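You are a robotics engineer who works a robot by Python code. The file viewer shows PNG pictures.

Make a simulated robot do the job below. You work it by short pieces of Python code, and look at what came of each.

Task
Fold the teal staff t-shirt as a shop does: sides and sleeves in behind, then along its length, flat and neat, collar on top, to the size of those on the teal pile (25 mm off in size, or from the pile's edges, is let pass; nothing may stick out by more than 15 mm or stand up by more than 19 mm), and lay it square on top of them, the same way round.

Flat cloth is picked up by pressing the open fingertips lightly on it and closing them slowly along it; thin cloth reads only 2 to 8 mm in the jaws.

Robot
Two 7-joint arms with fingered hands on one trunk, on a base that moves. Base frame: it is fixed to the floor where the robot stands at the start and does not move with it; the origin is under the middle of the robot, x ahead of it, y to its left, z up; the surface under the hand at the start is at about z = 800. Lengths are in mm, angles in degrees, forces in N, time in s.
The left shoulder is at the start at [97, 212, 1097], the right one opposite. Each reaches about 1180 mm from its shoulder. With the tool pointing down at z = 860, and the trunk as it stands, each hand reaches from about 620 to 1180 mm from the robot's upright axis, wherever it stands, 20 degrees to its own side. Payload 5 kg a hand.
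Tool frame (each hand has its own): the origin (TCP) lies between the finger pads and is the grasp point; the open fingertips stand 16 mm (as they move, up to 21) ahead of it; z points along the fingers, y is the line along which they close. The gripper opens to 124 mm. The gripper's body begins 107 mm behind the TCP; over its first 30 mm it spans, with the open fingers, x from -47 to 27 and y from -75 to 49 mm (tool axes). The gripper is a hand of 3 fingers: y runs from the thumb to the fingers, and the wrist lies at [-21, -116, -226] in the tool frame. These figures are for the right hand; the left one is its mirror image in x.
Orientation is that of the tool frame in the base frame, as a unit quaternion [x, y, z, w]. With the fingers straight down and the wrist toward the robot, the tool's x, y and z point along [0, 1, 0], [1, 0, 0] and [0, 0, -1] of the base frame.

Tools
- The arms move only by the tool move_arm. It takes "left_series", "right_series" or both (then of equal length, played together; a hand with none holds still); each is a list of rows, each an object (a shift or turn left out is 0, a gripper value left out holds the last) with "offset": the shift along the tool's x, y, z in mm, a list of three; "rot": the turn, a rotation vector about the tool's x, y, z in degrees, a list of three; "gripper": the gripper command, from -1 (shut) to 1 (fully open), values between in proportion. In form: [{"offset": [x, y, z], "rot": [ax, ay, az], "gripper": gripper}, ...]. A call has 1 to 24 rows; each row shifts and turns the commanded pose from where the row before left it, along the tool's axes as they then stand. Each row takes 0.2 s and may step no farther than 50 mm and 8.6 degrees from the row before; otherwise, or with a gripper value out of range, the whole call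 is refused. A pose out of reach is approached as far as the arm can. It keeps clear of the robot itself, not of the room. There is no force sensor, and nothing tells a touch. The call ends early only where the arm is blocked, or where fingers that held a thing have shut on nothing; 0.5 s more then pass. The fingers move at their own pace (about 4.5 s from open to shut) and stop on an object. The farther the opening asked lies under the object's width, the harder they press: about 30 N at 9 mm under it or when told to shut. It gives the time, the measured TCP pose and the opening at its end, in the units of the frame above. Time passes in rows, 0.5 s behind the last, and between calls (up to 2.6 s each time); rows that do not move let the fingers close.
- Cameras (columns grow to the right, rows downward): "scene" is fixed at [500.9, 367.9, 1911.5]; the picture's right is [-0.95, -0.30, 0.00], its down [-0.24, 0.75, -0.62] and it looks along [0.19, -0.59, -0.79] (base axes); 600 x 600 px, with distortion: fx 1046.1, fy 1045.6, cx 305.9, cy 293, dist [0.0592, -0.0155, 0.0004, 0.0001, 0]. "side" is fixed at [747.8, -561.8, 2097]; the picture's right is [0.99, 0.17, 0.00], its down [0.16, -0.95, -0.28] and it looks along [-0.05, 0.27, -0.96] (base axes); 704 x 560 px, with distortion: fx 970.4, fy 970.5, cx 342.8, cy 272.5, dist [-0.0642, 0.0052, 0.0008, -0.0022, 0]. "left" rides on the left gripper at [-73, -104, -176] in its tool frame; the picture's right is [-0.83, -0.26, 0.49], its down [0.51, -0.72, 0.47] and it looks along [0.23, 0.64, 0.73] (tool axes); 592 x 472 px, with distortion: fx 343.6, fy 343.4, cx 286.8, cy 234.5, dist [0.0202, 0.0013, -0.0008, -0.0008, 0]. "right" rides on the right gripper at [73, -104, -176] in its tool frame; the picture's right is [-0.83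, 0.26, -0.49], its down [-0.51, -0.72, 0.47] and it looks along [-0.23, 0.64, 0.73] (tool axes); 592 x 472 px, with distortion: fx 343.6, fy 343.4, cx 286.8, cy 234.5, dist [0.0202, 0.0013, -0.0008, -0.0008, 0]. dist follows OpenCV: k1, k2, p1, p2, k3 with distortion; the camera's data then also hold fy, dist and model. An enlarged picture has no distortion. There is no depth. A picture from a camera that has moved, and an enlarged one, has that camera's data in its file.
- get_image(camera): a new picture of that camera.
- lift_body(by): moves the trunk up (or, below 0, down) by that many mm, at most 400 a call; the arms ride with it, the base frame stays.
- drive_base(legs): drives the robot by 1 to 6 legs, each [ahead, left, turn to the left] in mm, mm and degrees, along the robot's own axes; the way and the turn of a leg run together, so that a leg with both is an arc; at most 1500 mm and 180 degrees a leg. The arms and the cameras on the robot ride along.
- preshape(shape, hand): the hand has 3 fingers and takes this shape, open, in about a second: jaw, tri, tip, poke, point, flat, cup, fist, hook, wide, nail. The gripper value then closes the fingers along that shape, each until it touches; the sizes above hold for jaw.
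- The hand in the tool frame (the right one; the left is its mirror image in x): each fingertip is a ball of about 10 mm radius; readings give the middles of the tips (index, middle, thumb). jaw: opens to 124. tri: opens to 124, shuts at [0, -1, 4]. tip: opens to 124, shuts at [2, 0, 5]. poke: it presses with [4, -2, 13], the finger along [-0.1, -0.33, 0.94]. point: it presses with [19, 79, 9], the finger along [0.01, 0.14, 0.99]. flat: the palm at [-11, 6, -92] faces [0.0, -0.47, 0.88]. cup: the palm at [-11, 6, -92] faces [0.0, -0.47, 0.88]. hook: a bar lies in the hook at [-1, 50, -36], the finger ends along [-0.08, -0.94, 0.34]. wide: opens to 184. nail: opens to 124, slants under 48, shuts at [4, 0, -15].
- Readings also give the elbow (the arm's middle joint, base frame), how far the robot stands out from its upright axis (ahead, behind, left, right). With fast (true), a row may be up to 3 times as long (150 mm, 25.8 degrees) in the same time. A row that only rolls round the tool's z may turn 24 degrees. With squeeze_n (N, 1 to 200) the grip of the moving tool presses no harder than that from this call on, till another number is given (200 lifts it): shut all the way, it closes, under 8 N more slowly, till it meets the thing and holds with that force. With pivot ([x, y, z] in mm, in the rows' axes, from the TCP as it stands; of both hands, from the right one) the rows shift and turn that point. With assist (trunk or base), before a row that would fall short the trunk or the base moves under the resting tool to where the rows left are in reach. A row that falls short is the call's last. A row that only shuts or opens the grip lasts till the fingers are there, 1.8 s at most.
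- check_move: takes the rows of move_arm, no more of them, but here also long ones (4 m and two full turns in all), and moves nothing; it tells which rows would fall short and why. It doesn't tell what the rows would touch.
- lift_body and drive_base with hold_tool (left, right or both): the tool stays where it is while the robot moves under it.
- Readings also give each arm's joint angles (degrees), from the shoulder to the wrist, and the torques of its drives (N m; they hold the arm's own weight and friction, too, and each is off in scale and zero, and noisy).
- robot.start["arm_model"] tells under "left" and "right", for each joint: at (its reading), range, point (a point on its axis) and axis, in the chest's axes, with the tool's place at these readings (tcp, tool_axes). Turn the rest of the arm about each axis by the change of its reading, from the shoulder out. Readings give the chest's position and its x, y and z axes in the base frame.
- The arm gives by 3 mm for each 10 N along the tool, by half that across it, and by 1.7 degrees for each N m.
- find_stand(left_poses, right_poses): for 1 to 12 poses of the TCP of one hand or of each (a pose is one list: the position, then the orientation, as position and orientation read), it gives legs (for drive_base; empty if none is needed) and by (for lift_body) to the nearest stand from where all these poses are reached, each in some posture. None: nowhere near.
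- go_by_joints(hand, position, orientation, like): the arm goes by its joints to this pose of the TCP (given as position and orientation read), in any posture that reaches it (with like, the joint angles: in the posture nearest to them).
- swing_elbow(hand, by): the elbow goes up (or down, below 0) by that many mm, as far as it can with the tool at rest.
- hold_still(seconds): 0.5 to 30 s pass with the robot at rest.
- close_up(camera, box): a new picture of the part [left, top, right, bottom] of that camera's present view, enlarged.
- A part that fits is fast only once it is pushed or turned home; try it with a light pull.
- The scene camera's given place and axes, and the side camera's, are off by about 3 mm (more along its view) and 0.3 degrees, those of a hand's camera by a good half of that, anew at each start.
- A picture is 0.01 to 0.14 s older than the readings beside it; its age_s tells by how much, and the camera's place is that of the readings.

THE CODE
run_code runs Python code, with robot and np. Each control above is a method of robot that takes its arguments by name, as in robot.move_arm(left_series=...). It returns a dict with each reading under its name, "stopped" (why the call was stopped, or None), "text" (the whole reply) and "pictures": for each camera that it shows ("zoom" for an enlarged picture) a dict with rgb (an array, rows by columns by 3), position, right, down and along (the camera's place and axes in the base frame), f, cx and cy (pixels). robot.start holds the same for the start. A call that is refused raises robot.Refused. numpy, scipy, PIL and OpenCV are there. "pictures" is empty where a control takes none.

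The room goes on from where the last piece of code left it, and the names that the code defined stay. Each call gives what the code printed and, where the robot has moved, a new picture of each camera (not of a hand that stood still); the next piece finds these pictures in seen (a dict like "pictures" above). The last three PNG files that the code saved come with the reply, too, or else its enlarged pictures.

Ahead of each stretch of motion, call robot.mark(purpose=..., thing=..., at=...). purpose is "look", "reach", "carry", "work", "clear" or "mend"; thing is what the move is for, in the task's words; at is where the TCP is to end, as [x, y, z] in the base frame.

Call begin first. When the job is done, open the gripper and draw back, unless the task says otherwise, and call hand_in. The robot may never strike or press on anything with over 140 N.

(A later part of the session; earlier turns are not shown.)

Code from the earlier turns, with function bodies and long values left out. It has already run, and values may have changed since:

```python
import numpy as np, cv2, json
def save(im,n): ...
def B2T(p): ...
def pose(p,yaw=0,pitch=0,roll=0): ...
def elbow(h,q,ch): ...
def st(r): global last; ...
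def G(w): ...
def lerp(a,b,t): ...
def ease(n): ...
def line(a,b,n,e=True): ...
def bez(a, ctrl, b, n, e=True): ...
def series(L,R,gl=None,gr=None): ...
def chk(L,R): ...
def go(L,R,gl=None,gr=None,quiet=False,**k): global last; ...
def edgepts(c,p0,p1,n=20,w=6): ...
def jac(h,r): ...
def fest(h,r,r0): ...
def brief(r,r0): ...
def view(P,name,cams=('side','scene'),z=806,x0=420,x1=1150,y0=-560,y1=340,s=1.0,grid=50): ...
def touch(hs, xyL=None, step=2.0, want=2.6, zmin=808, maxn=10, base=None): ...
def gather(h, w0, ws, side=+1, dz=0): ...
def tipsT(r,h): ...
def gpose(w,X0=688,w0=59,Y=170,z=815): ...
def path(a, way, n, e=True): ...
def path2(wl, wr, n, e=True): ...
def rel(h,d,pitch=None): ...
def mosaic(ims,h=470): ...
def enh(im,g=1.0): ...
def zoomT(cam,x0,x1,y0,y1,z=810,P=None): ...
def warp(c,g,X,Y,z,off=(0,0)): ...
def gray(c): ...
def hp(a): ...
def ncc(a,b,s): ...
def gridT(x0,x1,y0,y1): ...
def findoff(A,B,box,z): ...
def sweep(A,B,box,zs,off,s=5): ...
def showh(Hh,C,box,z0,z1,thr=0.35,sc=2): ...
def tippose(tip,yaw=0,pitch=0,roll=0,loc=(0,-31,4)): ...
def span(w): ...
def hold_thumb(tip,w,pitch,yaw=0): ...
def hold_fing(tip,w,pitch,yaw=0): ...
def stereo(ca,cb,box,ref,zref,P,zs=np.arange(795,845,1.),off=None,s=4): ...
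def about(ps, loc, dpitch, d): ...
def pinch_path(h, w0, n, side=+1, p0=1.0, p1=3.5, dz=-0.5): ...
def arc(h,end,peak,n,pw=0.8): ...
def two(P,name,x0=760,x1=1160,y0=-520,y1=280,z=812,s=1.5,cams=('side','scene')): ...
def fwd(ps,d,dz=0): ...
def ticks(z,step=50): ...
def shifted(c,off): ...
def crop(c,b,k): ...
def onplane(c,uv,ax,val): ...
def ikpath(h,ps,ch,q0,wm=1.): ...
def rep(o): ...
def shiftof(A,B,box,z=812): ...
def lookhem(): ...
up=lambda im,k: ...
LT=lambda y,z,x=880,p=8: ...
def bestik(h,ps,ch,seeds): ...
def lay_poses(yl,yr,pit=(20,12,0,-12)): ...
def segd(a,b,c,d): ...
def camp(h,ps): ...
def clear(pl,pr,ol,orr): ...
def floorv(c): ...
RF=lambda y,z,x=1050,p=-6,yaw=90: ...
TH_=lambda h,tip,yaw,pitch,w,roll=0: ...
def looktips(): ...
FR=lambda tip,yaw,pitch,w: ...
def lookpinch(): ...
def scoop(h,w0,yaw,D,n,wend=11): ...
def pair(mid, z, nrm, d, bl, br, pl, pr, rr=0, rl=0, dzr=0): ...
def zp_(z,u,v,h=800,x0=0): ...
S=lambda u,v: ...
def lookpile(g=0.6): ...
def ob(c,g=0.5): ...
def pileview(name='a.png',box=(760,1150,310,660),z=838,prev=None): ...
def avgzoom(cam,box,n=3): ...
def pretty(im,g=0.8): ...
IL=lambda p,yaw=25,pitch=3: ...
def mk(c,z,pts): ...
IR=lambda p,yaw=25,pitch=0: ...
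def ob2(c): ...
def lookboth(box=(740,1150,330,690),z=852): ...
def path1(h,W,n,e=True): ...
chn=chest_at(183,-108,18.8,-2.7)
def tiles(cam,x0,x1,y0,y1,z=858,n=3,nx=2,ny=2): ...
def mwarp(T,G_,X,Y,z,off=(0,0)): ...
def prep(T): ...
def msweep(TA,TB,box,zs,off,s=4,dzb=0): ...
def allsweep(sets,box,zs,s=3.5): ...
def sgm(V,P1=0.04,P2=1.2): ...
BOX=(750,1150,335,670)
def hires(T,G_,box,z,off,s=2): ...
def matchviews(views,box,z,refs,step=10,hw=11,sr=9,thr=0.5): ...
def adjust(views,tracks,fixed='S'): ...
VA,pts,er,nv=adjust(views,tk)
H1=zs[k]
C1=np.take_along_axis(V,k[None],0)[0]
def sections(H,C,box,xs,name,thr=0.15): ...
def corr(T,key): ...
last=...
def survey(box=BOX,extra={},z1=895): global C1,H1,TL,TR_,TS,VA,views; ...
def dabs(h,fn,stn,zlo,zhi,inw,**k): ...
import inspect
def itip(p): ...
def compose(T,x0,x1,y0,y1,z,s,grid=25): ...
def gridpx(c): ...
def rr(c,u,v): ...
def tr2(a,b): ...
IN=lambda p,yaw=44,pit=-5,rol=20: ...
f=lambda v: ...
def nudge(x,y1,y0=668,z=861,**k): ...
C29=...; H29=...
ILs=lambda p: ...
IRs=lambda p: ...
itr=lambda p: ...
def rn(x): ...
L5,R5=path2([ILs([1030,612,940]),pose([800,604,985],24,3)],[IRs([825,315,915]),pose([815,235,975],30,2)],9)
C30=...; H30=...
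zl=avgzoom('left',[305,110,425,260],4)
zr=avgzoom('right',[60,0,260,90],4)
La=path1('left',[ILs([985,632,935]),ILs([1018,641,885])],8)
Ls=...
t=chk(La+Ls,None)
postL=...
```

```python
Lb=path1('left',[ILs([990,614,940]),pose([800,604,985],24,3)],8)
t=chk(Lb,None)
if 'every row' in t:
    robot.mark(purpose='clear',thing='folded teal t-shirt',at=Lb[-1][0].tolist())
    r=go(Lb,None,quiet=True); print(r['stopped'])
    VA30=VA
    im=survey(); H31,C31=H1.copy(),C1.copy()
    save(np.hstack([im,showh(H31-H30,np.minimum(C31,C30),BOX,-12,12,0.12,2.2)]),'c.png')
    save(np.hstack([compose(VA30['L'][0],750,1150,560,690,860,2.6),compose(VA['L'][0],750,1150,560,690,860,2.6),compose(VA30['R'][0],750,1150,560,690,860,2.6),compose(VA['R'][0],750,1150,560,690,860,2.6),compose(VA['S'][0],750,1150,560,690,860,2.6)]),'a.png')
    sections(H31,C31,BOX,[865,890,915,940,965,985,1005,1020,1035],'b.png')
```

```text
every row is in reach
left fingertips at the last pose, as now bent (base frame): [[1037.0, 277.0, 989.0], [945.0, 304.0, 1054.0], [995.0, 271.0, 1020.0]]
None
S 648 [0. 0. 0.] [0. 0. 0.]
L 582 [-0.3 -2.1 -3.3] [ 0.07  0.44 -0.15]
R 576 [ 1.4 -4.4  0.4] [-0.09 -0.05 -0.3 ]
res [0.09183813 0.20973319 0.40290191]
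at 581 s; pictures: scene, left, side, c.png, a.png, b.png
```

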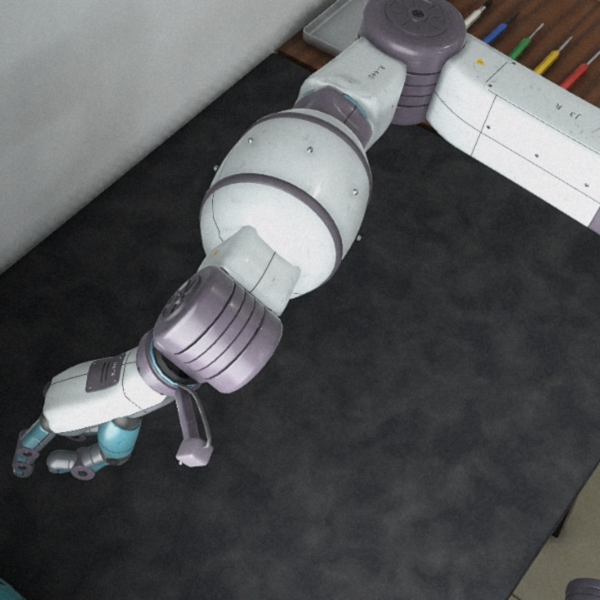

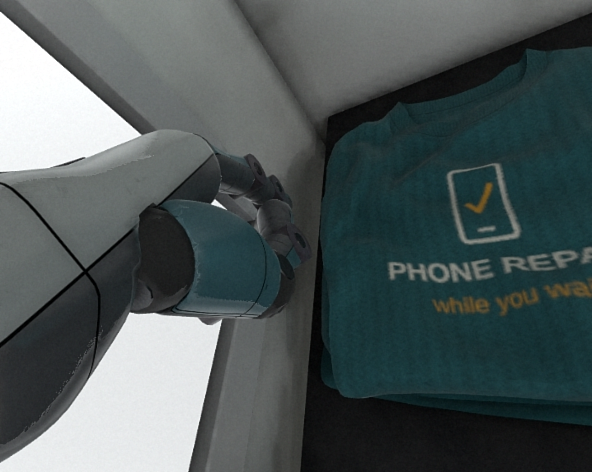

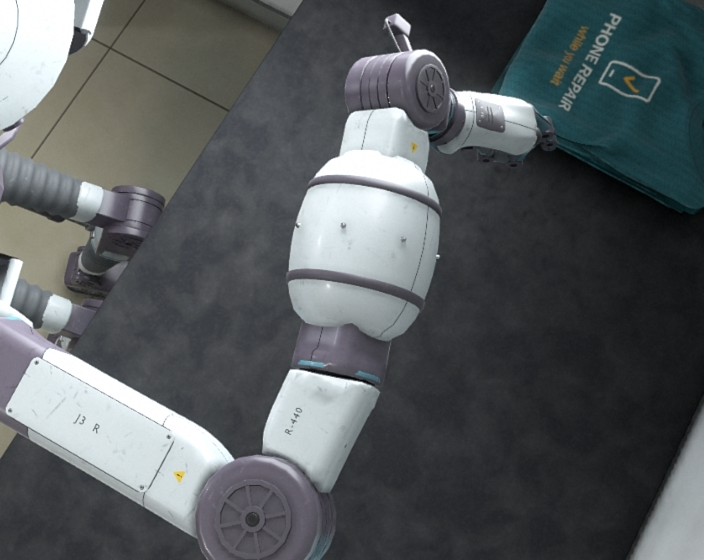

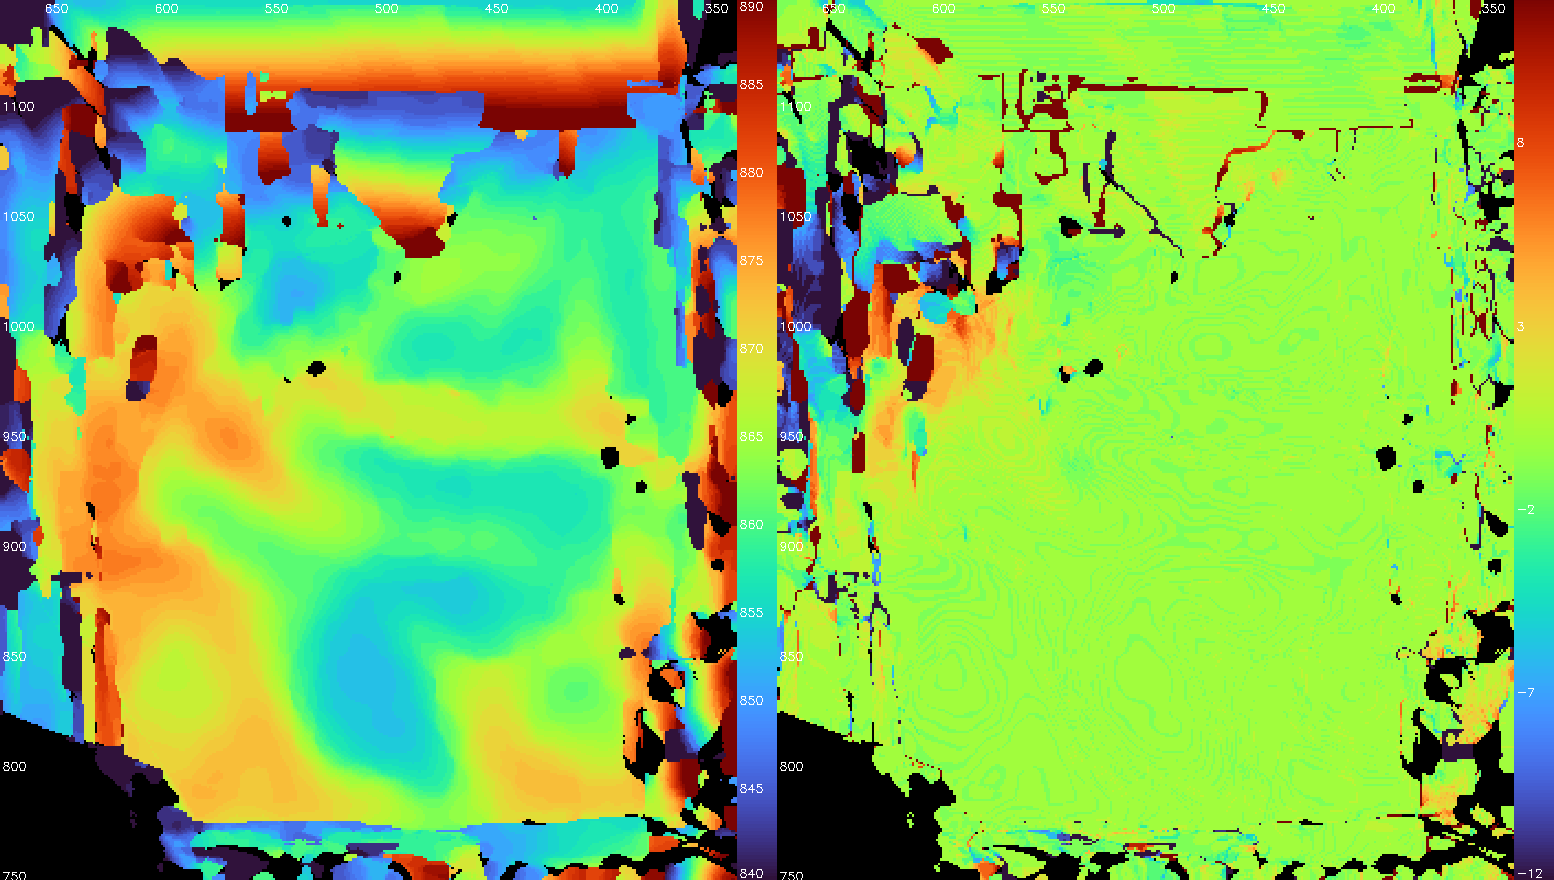

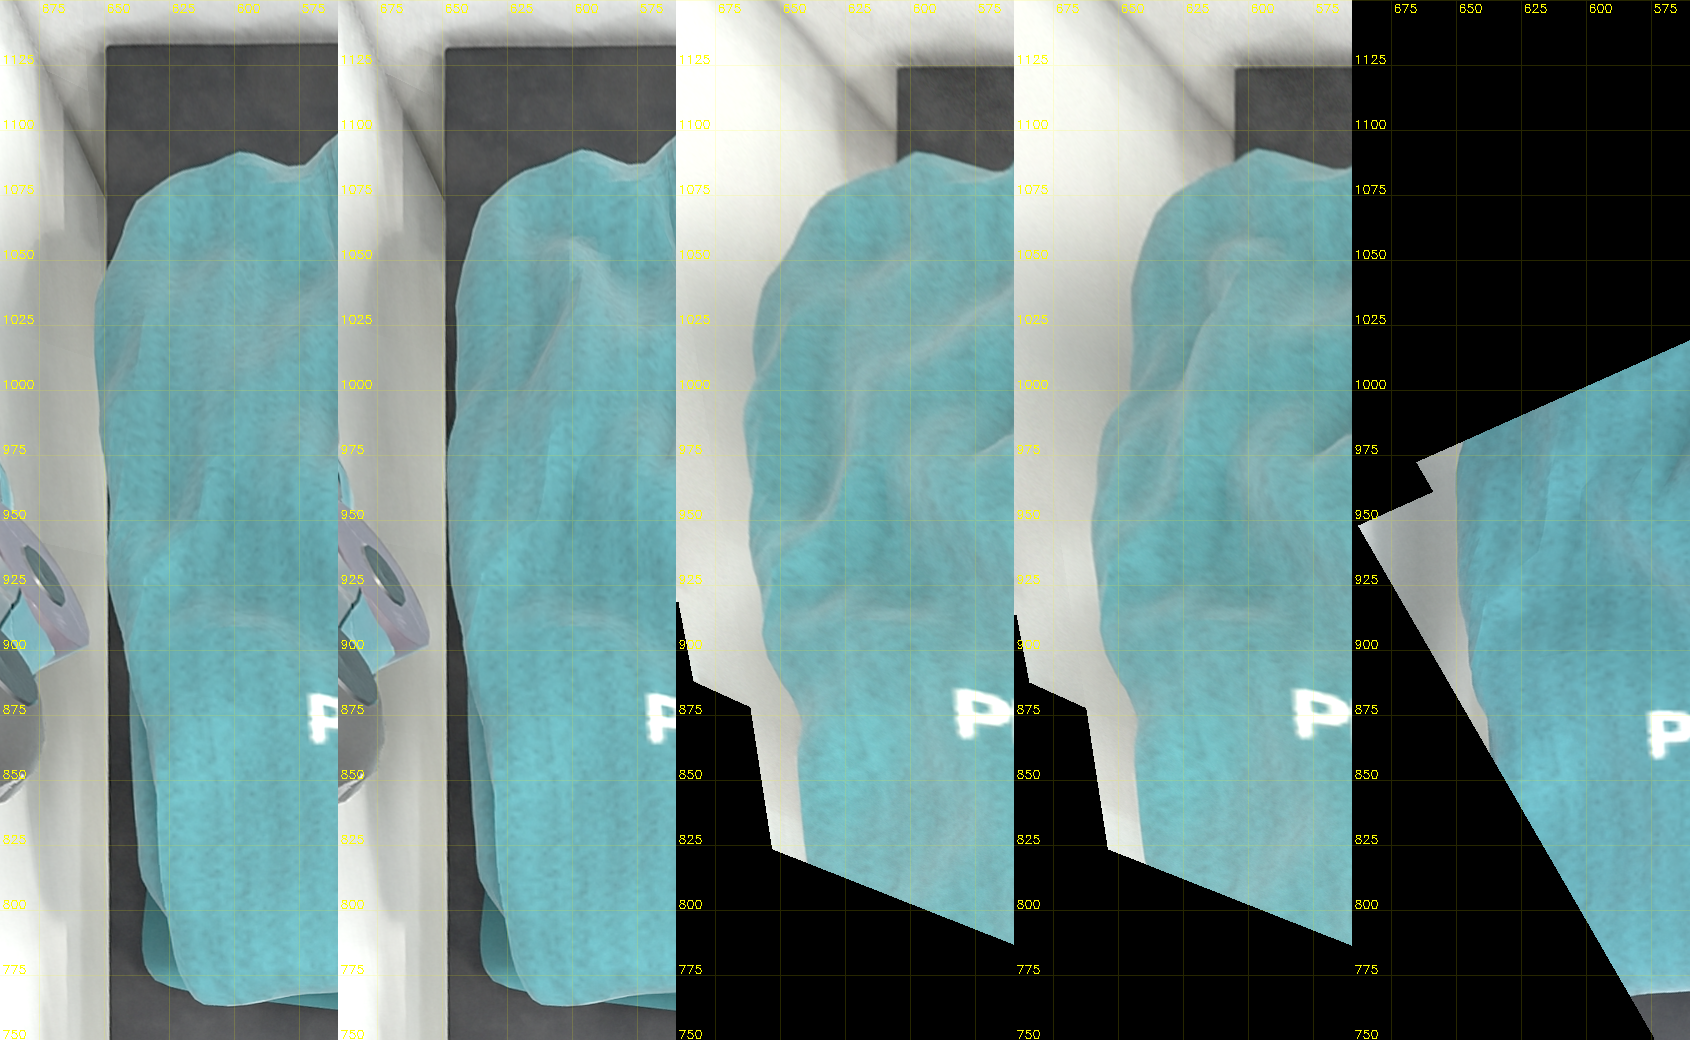

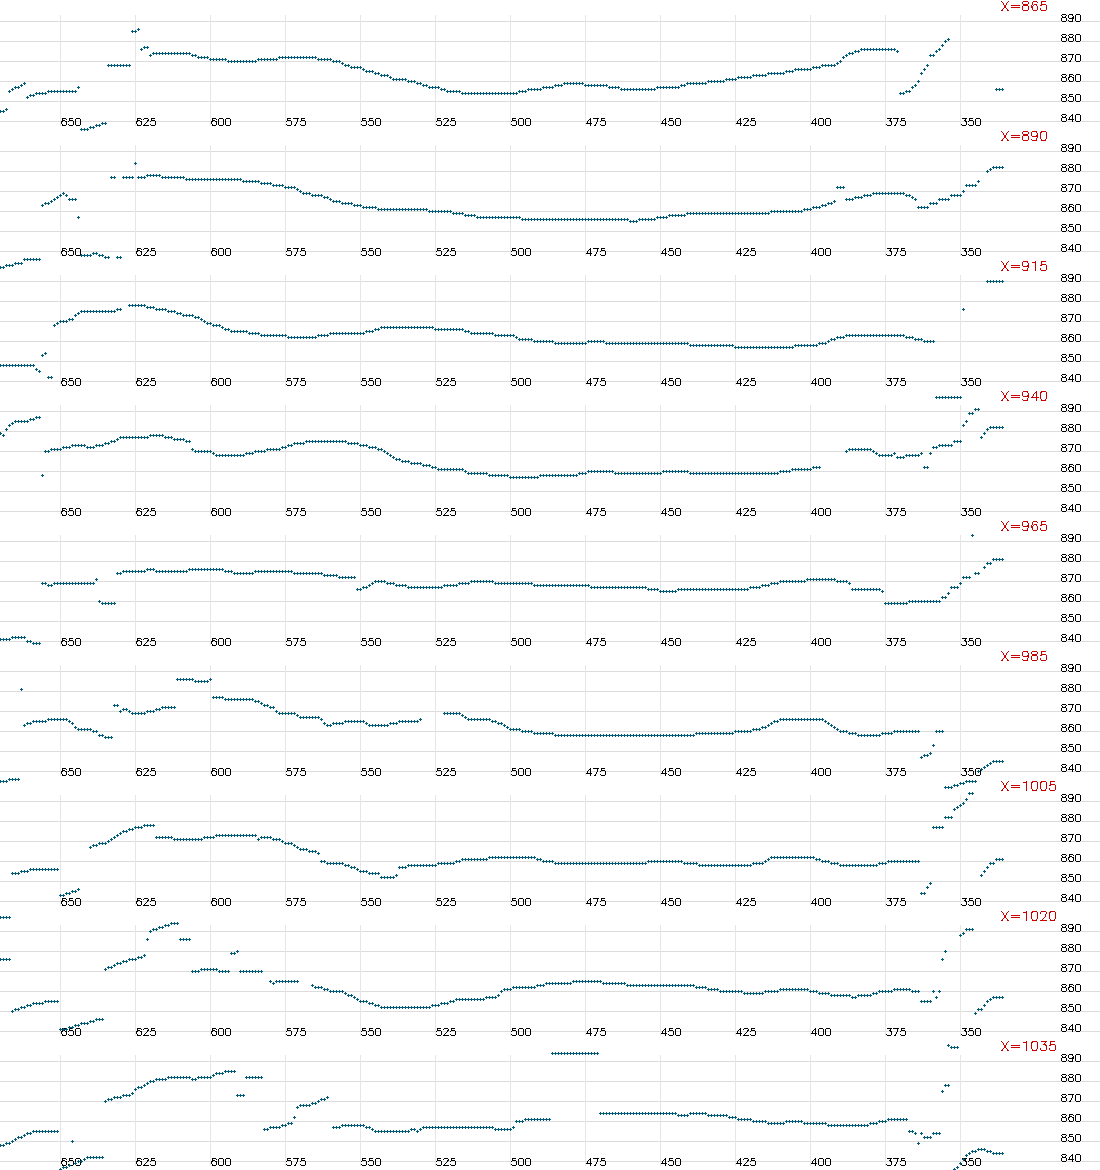

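```python
im=survey(extra={'P':([postL],(5.1,2.8))}); H32,C32=H1.copy(),C1.copy()
save(im,'c.png')
box=(930,1140,380,660); zs=np.arange(838,896,1.)
V,N=allsweep([VA['L'],VA['P'],VA['R']],box,zs,s=5)
k=sgm(V/np.sqrt(np.maximum(N,1)),0.08,3.0); Hh=zs[k]; Cc=np.take_along_axis(V,k[None],0)[0]
save(showh(Hh,Cc,box,840,890,0.12,3.5),'a.png')
save(np.hstack([compose(VA['L'][0],930,1150,360,670,860,2.8),compose(VA['R'][0],930,1150,360,670,860,2.8)]),'b.png')
```

```text
S 691 [0. 0. 0.] [0. 0. 0.]
L 650 [-0.6 -2.7 -3.1] [ 0.05  0.32 -0.19]
R 574 [ 0.9 -4.6  0.8] [-0.1  -0.12 -0.36]
P 284 [-0.1 -3.7 -2.2] [ 0.07  0.78 -0.1 ]
res [0.10784279 0.22564299 0.45803139]
at 581 s; pictures: c.png, a.png, b.png
```

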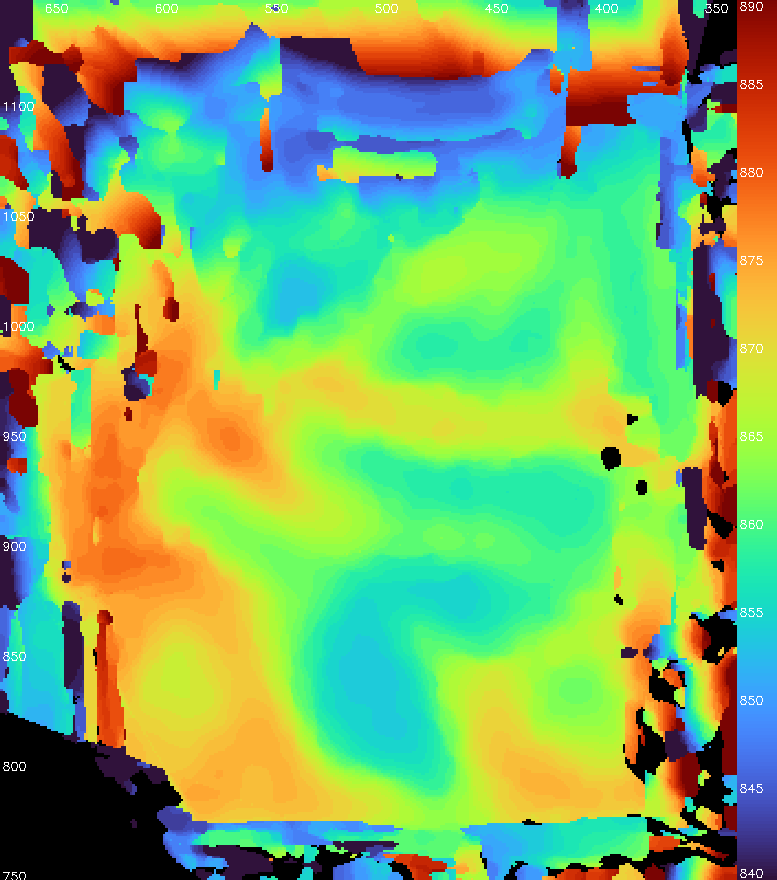

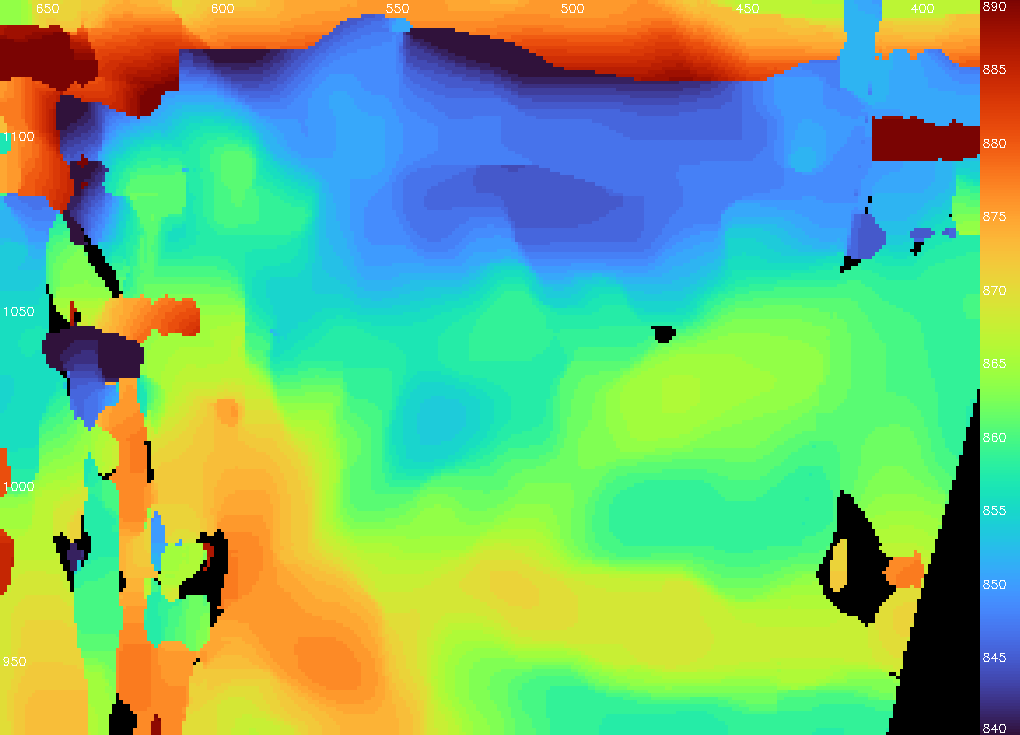

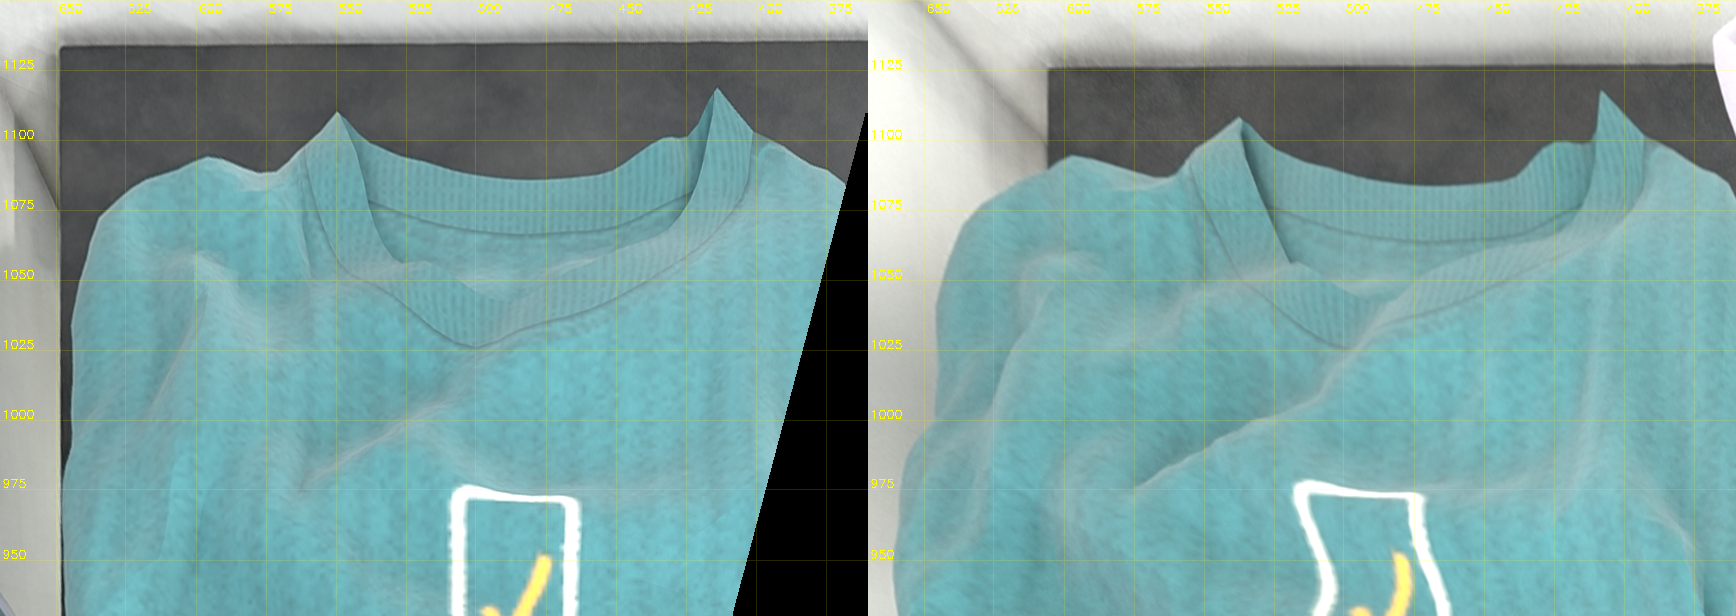

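```python
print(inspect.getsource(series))
La=path1('left',[pose([930,594,950],23,0),pose([970,588,912],22,0)],12)
t=chk(La,None)
print('elbow'); rep(ikpath('left',La+[pose([929,616,870],21,0)],chn,last['left_joint angles'])[-2:])
if 'every row' in t:
    robot.mark(purpose='reach',thing='left side of the folded teal t-shirt',at=La[-1][0].tolist())
    r=robot.preshape(shape='jaw',hand='left'); print(r['stopped'],r['left_gripper_width'])
    r=go(La,None,gl=-0.355); print(tipsT(r,'left'),np.round(B2T(r['left_elbow'])))
```

```text
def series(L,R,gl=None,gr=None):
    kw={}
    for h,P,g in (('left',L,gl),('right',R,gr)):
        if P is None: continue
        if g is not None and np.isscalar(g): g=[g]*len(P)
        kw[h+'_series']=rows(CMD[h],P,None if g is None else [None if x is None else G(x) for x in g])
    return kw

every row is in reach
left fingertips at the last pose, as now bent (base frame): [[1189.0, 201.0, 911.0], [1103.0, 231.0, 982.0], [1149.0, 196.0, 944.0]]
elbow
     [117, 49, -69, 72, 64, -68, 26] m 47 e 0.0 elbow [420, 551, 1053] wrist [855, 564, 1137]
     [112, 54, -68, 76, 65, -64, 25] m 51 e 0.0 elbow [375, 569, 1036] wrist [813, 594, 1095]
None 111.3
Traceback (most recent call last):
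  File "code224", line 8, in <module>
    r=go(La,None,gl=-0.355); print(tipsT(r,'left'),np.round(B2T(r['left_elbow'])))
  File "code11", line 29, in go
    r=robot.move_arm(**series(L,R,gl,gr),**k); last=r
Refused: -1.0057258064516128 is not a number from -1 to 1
at 583 s; pictures: scene, left, side
```

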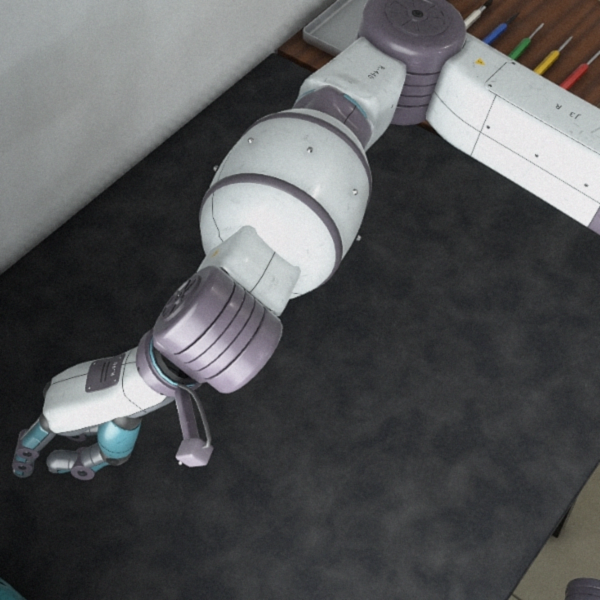

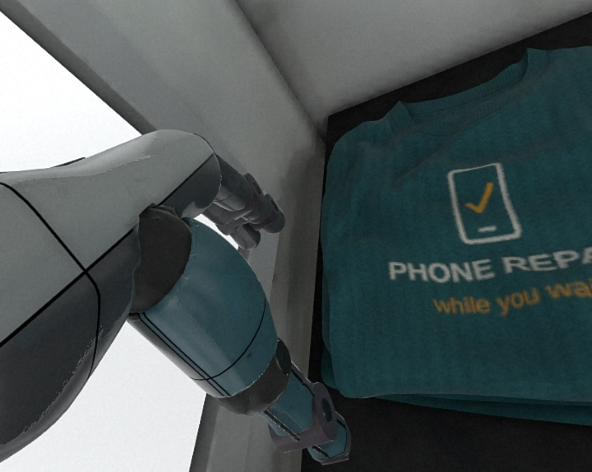

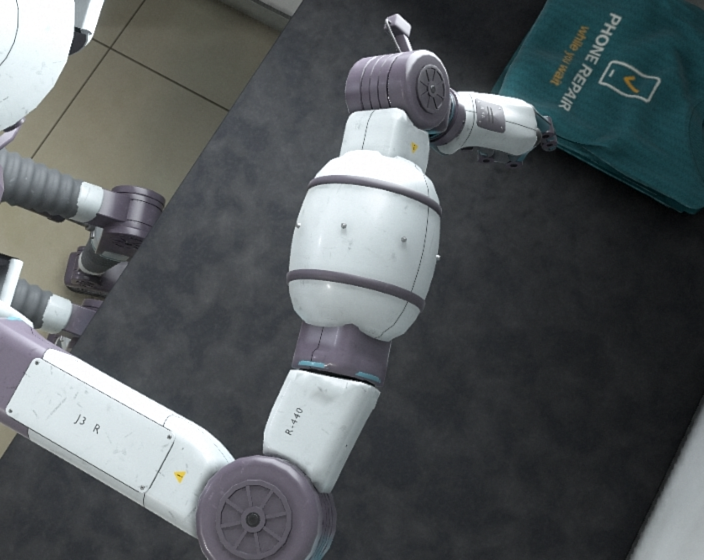

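```python
r=go(La,None,gl=40); print(tipsT(r,'left'),np.round(B2T(r['left_elbow'])))
```

```text
t 587.5 stopped None base [183.0, -108.0] 18.8 chest z 1105.5
  left [967.4, 587.8, 912.4] ypr [22.1, 0.0, 0.0] w 39.3 q [140.0, 50.0, -108.0, 74.0, 82.0, -53.0, 32.0]
     tips [[-8.1, 30.0, 4.8], [14.8, 29.5, 5.0], [0.4, -32.1, 4.0]] tq [40.19, -5.35, 20.99, -5.39, -0.01, 1.84, -0.4]
  right [814.9, 233.3, 974.6] ypr [30.0, -2.1, -0.0] w 0.0 q [133.0, 23.0, -85.0, 112.0, 61.0, -86.0, 78.0]
     tips [[19.0, 78.5, 0.1], [-14.1, -9.3, -68.8], [22.4, 36.9, -33.0]] tq [45.06, 1.07, 11.29, -2.8, -1.85, 0.44, 0.48]
  lag {'left': [-2.6, -0.2, 0.4], 'right': [-0.1, -1.7, -0.4]}
[[998.3 591.6 907.6]
 [989.2 612.6 907.4]
 [937.6 576.1 908.4]] [ 410.  555. 1163.]
at 587 s; pictures: scene, left, side
```

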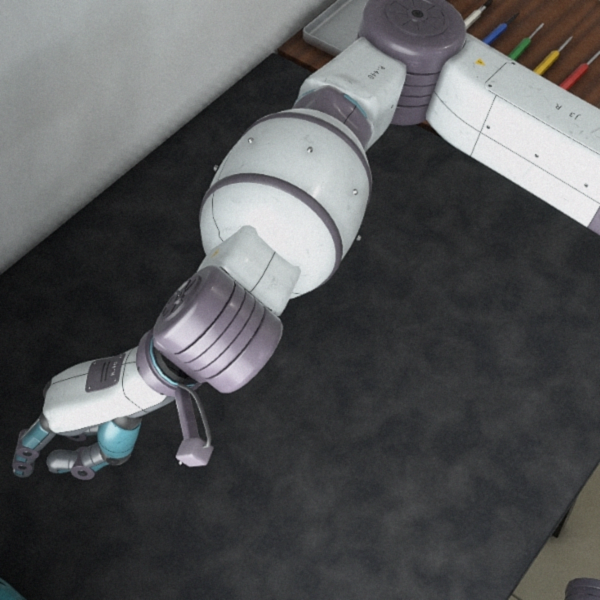

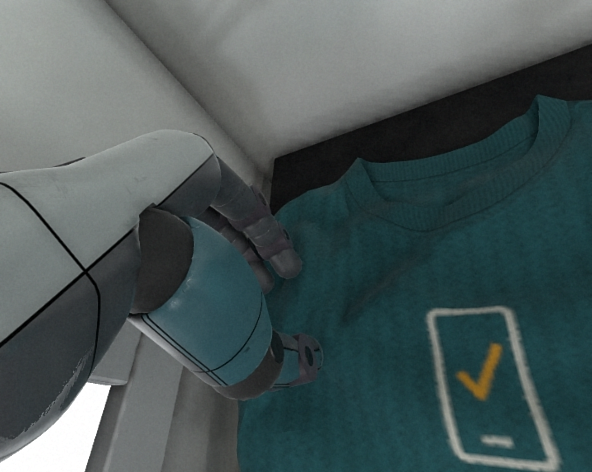

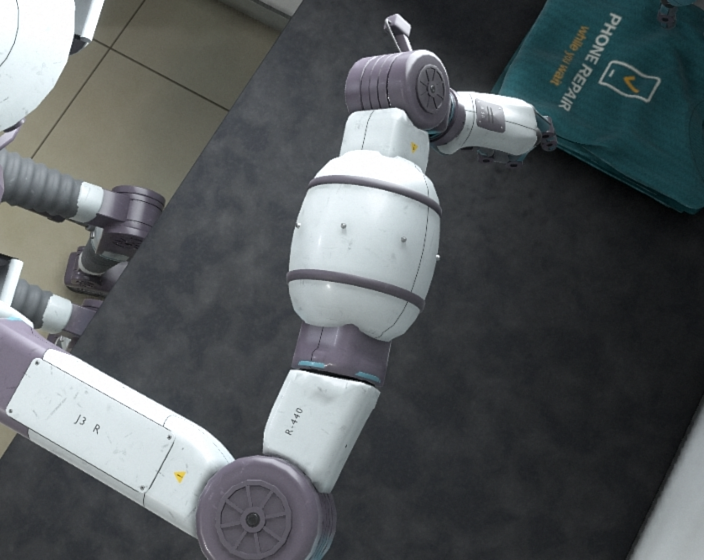

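```python
Pz=lambda x,y,z: pose([x,y,z],22,0)
S=[Pz(975,587,897),Pz(977,586,880),Pz(977,586,870),Pz(977,586,867),Pz(977,586,867),Pz(977,586,867),Pz(977,586,880),Pz(975,588,902),Pz(955,604,908),
   Pz(934,619,903),Pz(931,620,886),Pz(931,619,872),Pz(931,618,867),Pz(931,618,867),Pz(931,618,867),Pz(931,618,867),Pz(931,618,882),Pz(931,617,905)]
t=chk(S,None)
if 'every row' in t:
    robot.mark(purpose='work',thing='left side of the folded teal t-shirt (press flat)',at=S[-1][0].tolist())
    r=go(S,None,quiet=True); print(r['stopped'])
    if r['stopped'] is None:
        postL=avgzoom('left',[200,40,560,440],2)
        Lb=path1('left',[pose([905,610,950],23,1),pose([800,600,985],24,3)],8)
        robot.mark(purpose='clear',thing='folded teal t-shirt',at=Lb[-1][0].tolist())
        r=go(Lb,None,gl=[40]+[124]*7)
        VA31=VA
        im=survey(extra={'P':([postL],(5.1,2.8))}); H33,C33=H1.copy(),C1.copy()
        save(np.hstack([im,showh(H33-H32,np.minimum(C33,C32),BOX,-12,12,0.12,2.2)]),'c.png')
        save(np.hstack([compose(VA31['L'][0],750,1150,560,690,860,2.6),compose(VA['L'][0],750,1150,560,690,860,2.6),compose(VA31['R'][0],750,1150,560,690,860,2.6),compose(VA['R'][0],750,1150,560,690,860,2.6),compose(VA['S'][0],750,1150,560,690,860,2.6)]),'a.png')
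        sections(H33,C33,BOX,[790,815,840,865,890,915,940,965,1000],'b.png')
```

```text
every row is in reach
left fingertips at the last pose, as now bent (base frame): [[1115.0, 251.0, 900.0], [1115.0, 274.0, 900.0], [1054.0, 257.0, 901.0]]
None
t 593.7 stopped None base [183.0, -108.0] 18.8 chest z 1106.3
  left [798.0, 600.6, 984.6] ypr [24.0, -2.8, 0.2] w 118.0 q [150.0, 71.0, -107.0, 99.0, 75.0, -62.0, 38.0]
     tips [[-9.2, 71.3, 4.4], [15.4, 72.3, 3.9], [-0.9, -73.3, 1.2]] tq [27.04, -12.61, 21.92, -4.7, 0.06, 1.55, -0.54]
  right [815.5, 233.3, 974.0] ypr [30.0, -2.0, -0.0] w 0.0 q [133.0, 23.0, -85.0, 112.0, 61.0, -86.0, 78.0]
     tips [[19.0, 78.5, 0.1], [-14.1, -9.3, -68.8], [22.4, 36.9, -33.0]] tq [47.51, -0.5, 12.1, -1.76, -1.76, 0.18, 0.3]
  lag {'left': [-2.0, 0.6, -0.4], 'right': [0.5, -1.7, -1.0]}
S 717 [0. 0. 0.] [0. 0. 0.]
L 773 [-0.2 -3.4 -2.7] [ 0.13  0.38 -0.15]
R 609 [ 1.3 -5.1  0.7] [-0.07 -0.09 -0.36]
P 431 [-0.9 -4.3 -2.8] [ 0.14  0.43 -0.22]
res [0.10556461 0.23083076 0.48013123]
at 594 s; pictures: scene, left, side, c.png, a.png, b.png
```

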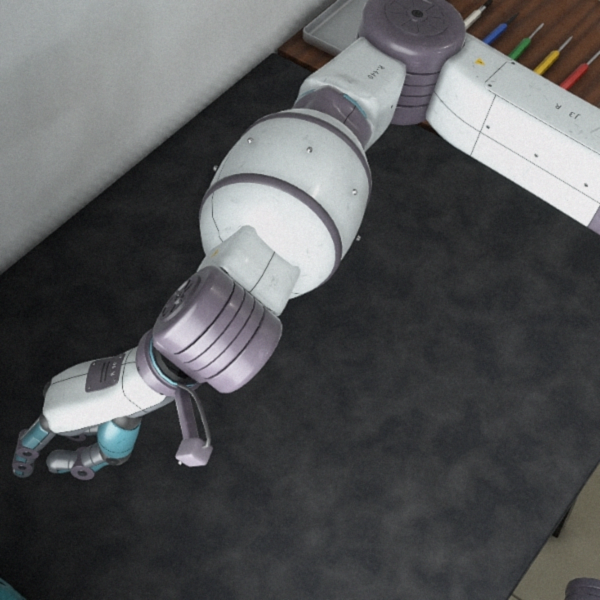

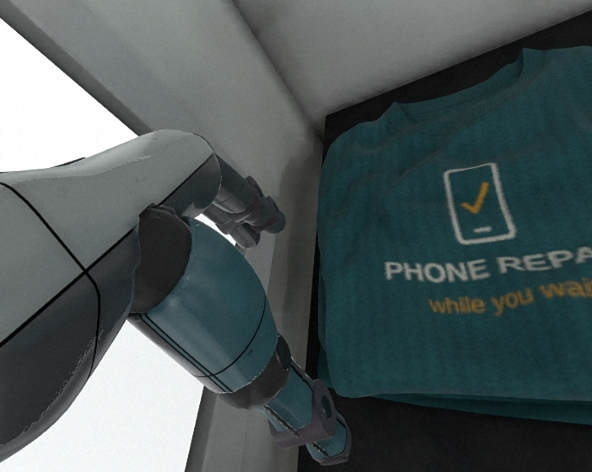

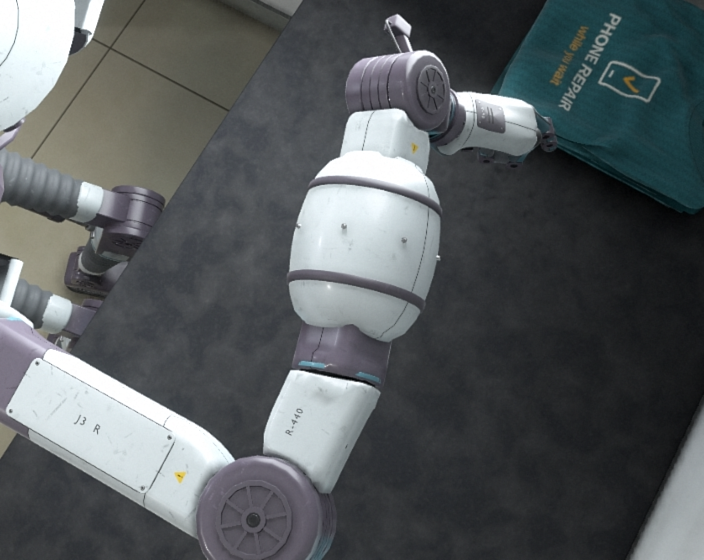

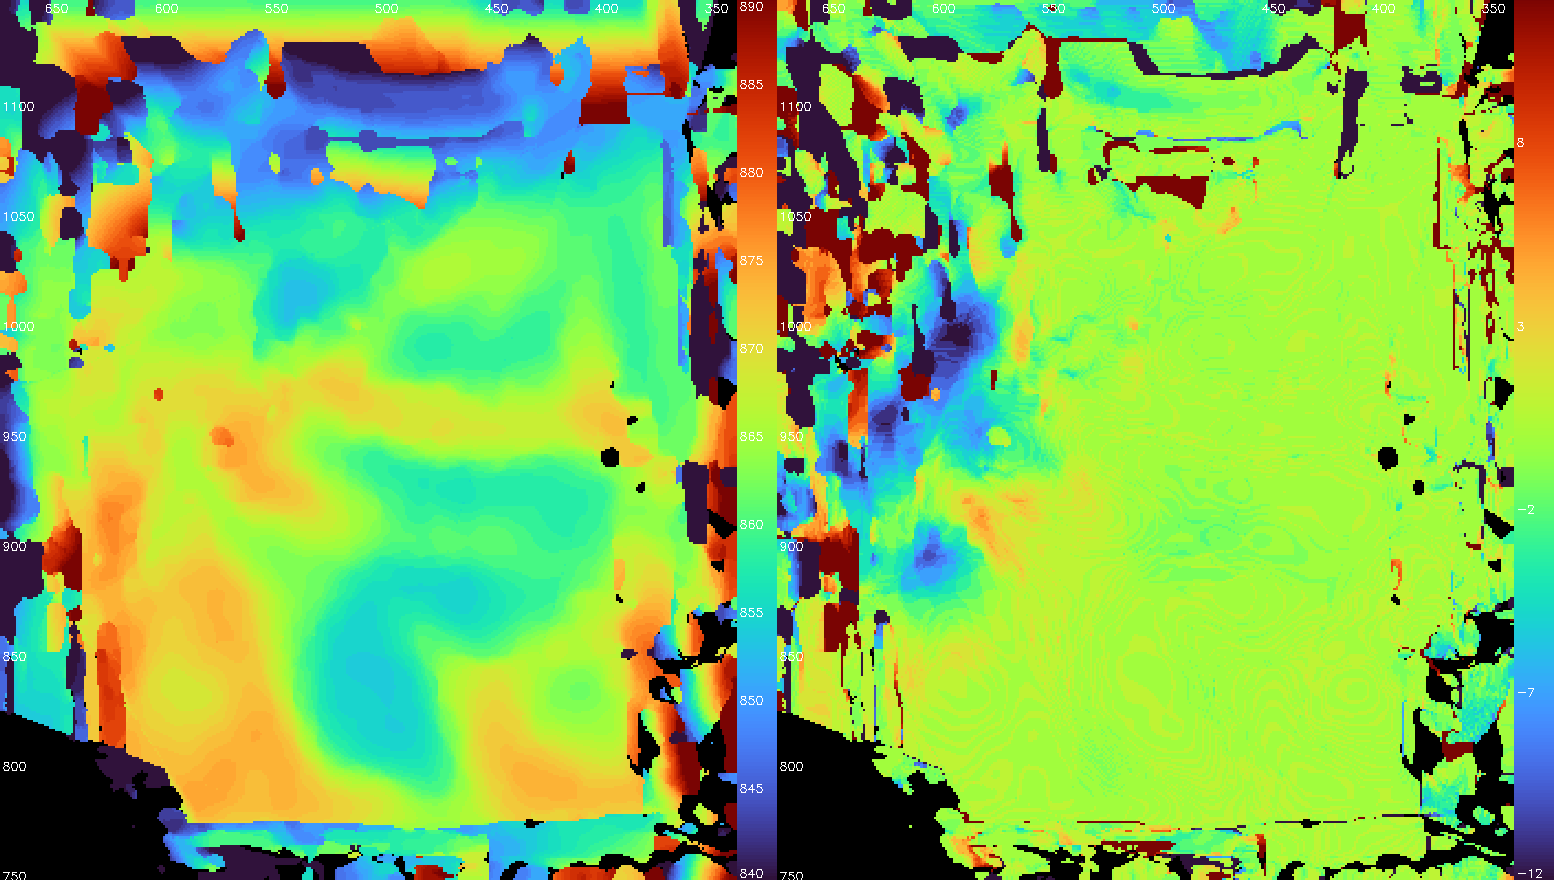

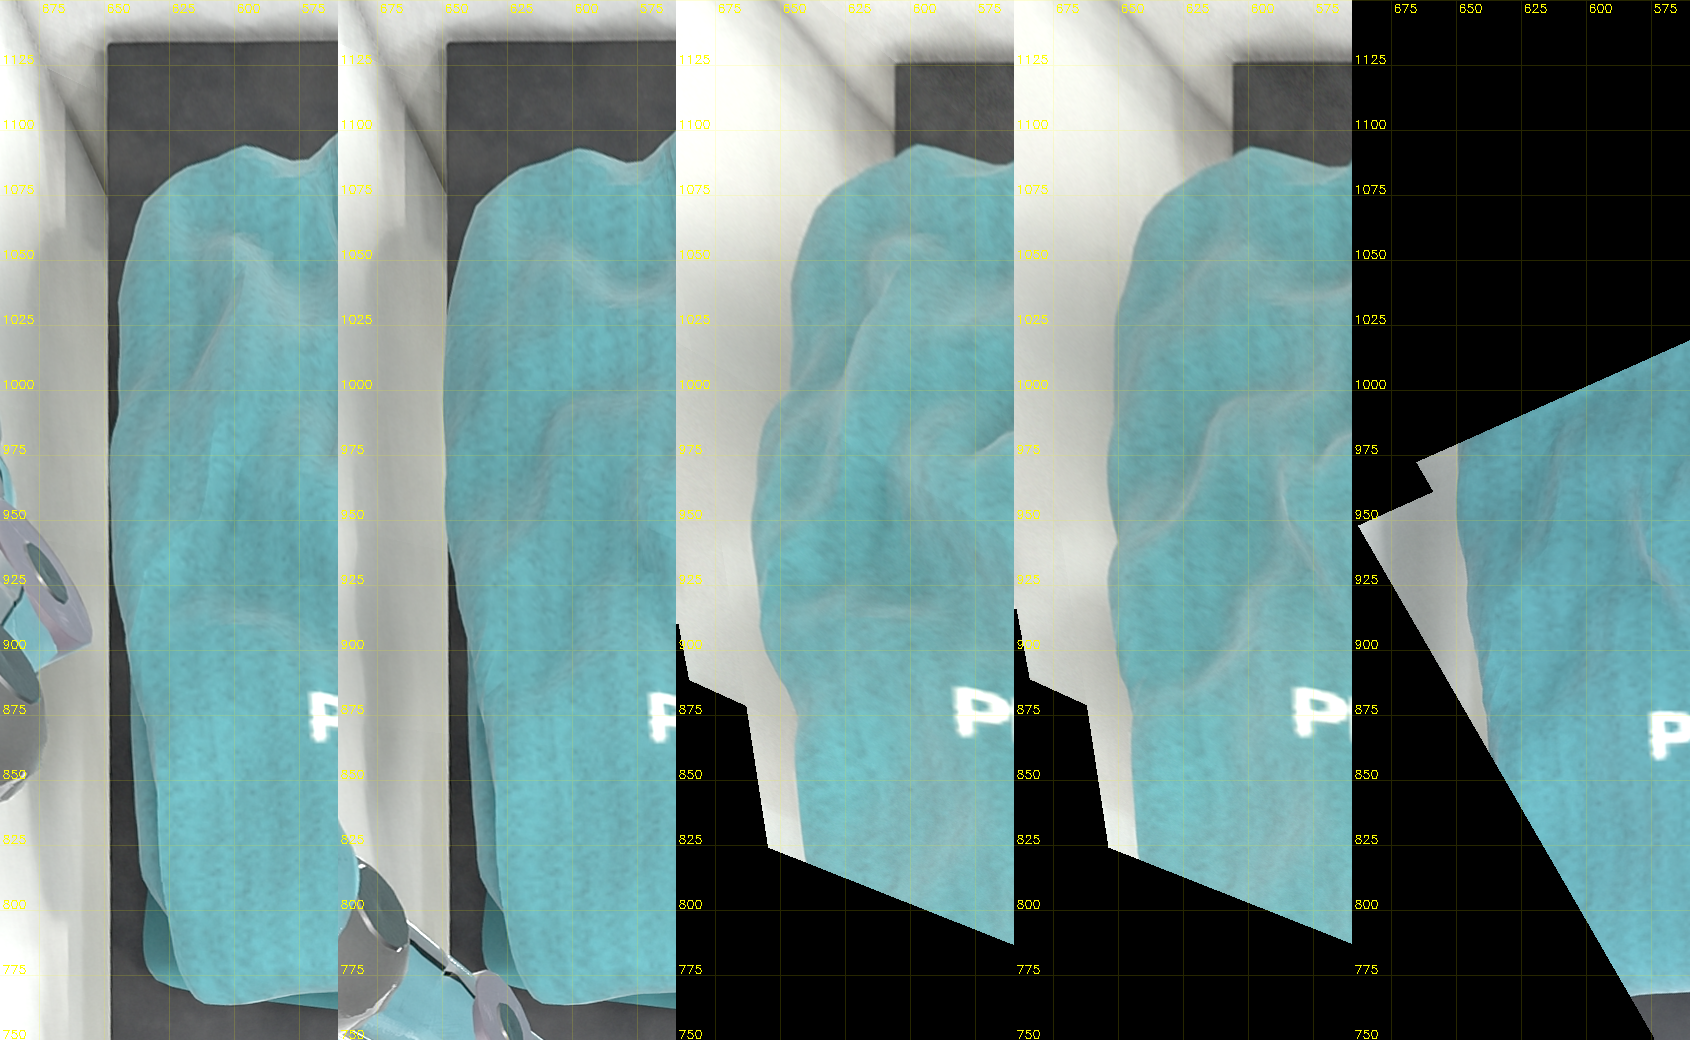

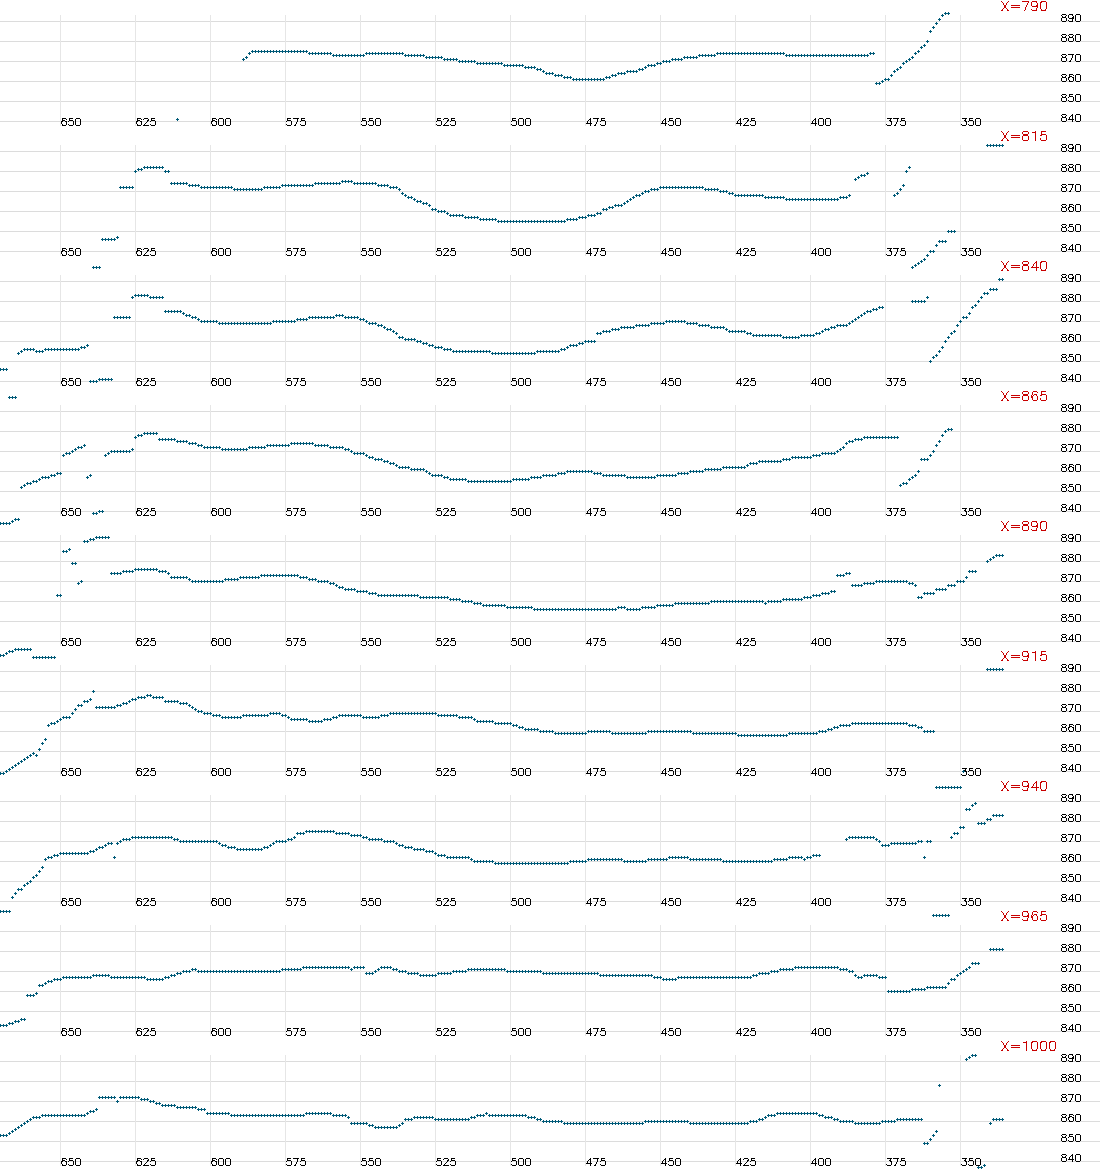

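```python
L1=path1('left',[IN([935,645,935],36,-3,14),IN([957,664,895],46,-6),IN([957,667,872],46,-6)],9)
A=nudge(957,647,667,862,yaw=46,pit=-6)+[IN([972,667,862],45,-5.5)]+nudge(987,644,667,862)+[IN([1002,667,862])]+nudge(1016,643,667,862)+[IN([1016,665,882])]
print(len(L1),len(A)); t=chk(L1+A[:14],None); t2=chk([L1[-1]]+A,None)
if 'every row' in t and 'every row' in t2:
    robot.mark(purpose='reach',thing='left edge of the folded teal t-shirt',at=L1[-1][0].tolist())
    r=robot.preshape(shape='point',hand='left')
    r=go(L1,None,quiet=True); print(r['stopped'],tipsT(r,'left'))
    if r['stopped'] is None and abs(tipsT(r,'left')[0][2]-872)<4 and tipsT(r,'left')[2][2]>895:
        robot.mark(purpose='work',thing='left edge of the folded teal t-shirt (square it to the pile)',at=A[-1][0].tolist())
        r=go(A,None,quiet=True); print(r['stopped'],tipsT(r,'left')[0])
        zr3=avgzoom('right',[60,0,260,90],3); save(pretty(zr3['rgb'],1.2),'a.png')
        postL=avgzoom('left',[200,20,560,440],2); save(compose([postL],860,1130,540,690,863,3.2),'b.png')
```

```text
9 21
every row is in reach
left fingertips at the last pose, as now bent (base frame): [[1158.0, 288.0, 862.0], [1150.0, 309.0, 870.0], [1024.0, 237.0, 880.0]]
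every row is in reach
left fingertips at the last pose, as now bent (base frame): [[1170.0, 281.0, 882.0], [1163.0, 302.0, 890.0], [1036.0, 230.0, 900.0]]
None [[954.6 667.7 872.9]
 [895.3 616.4 956.6]
 [939.2 631.3 905.3]]
None [1013.7  664.6  882.5]
at 602 s; pictures: scene, left, side, a.png, b.png
```

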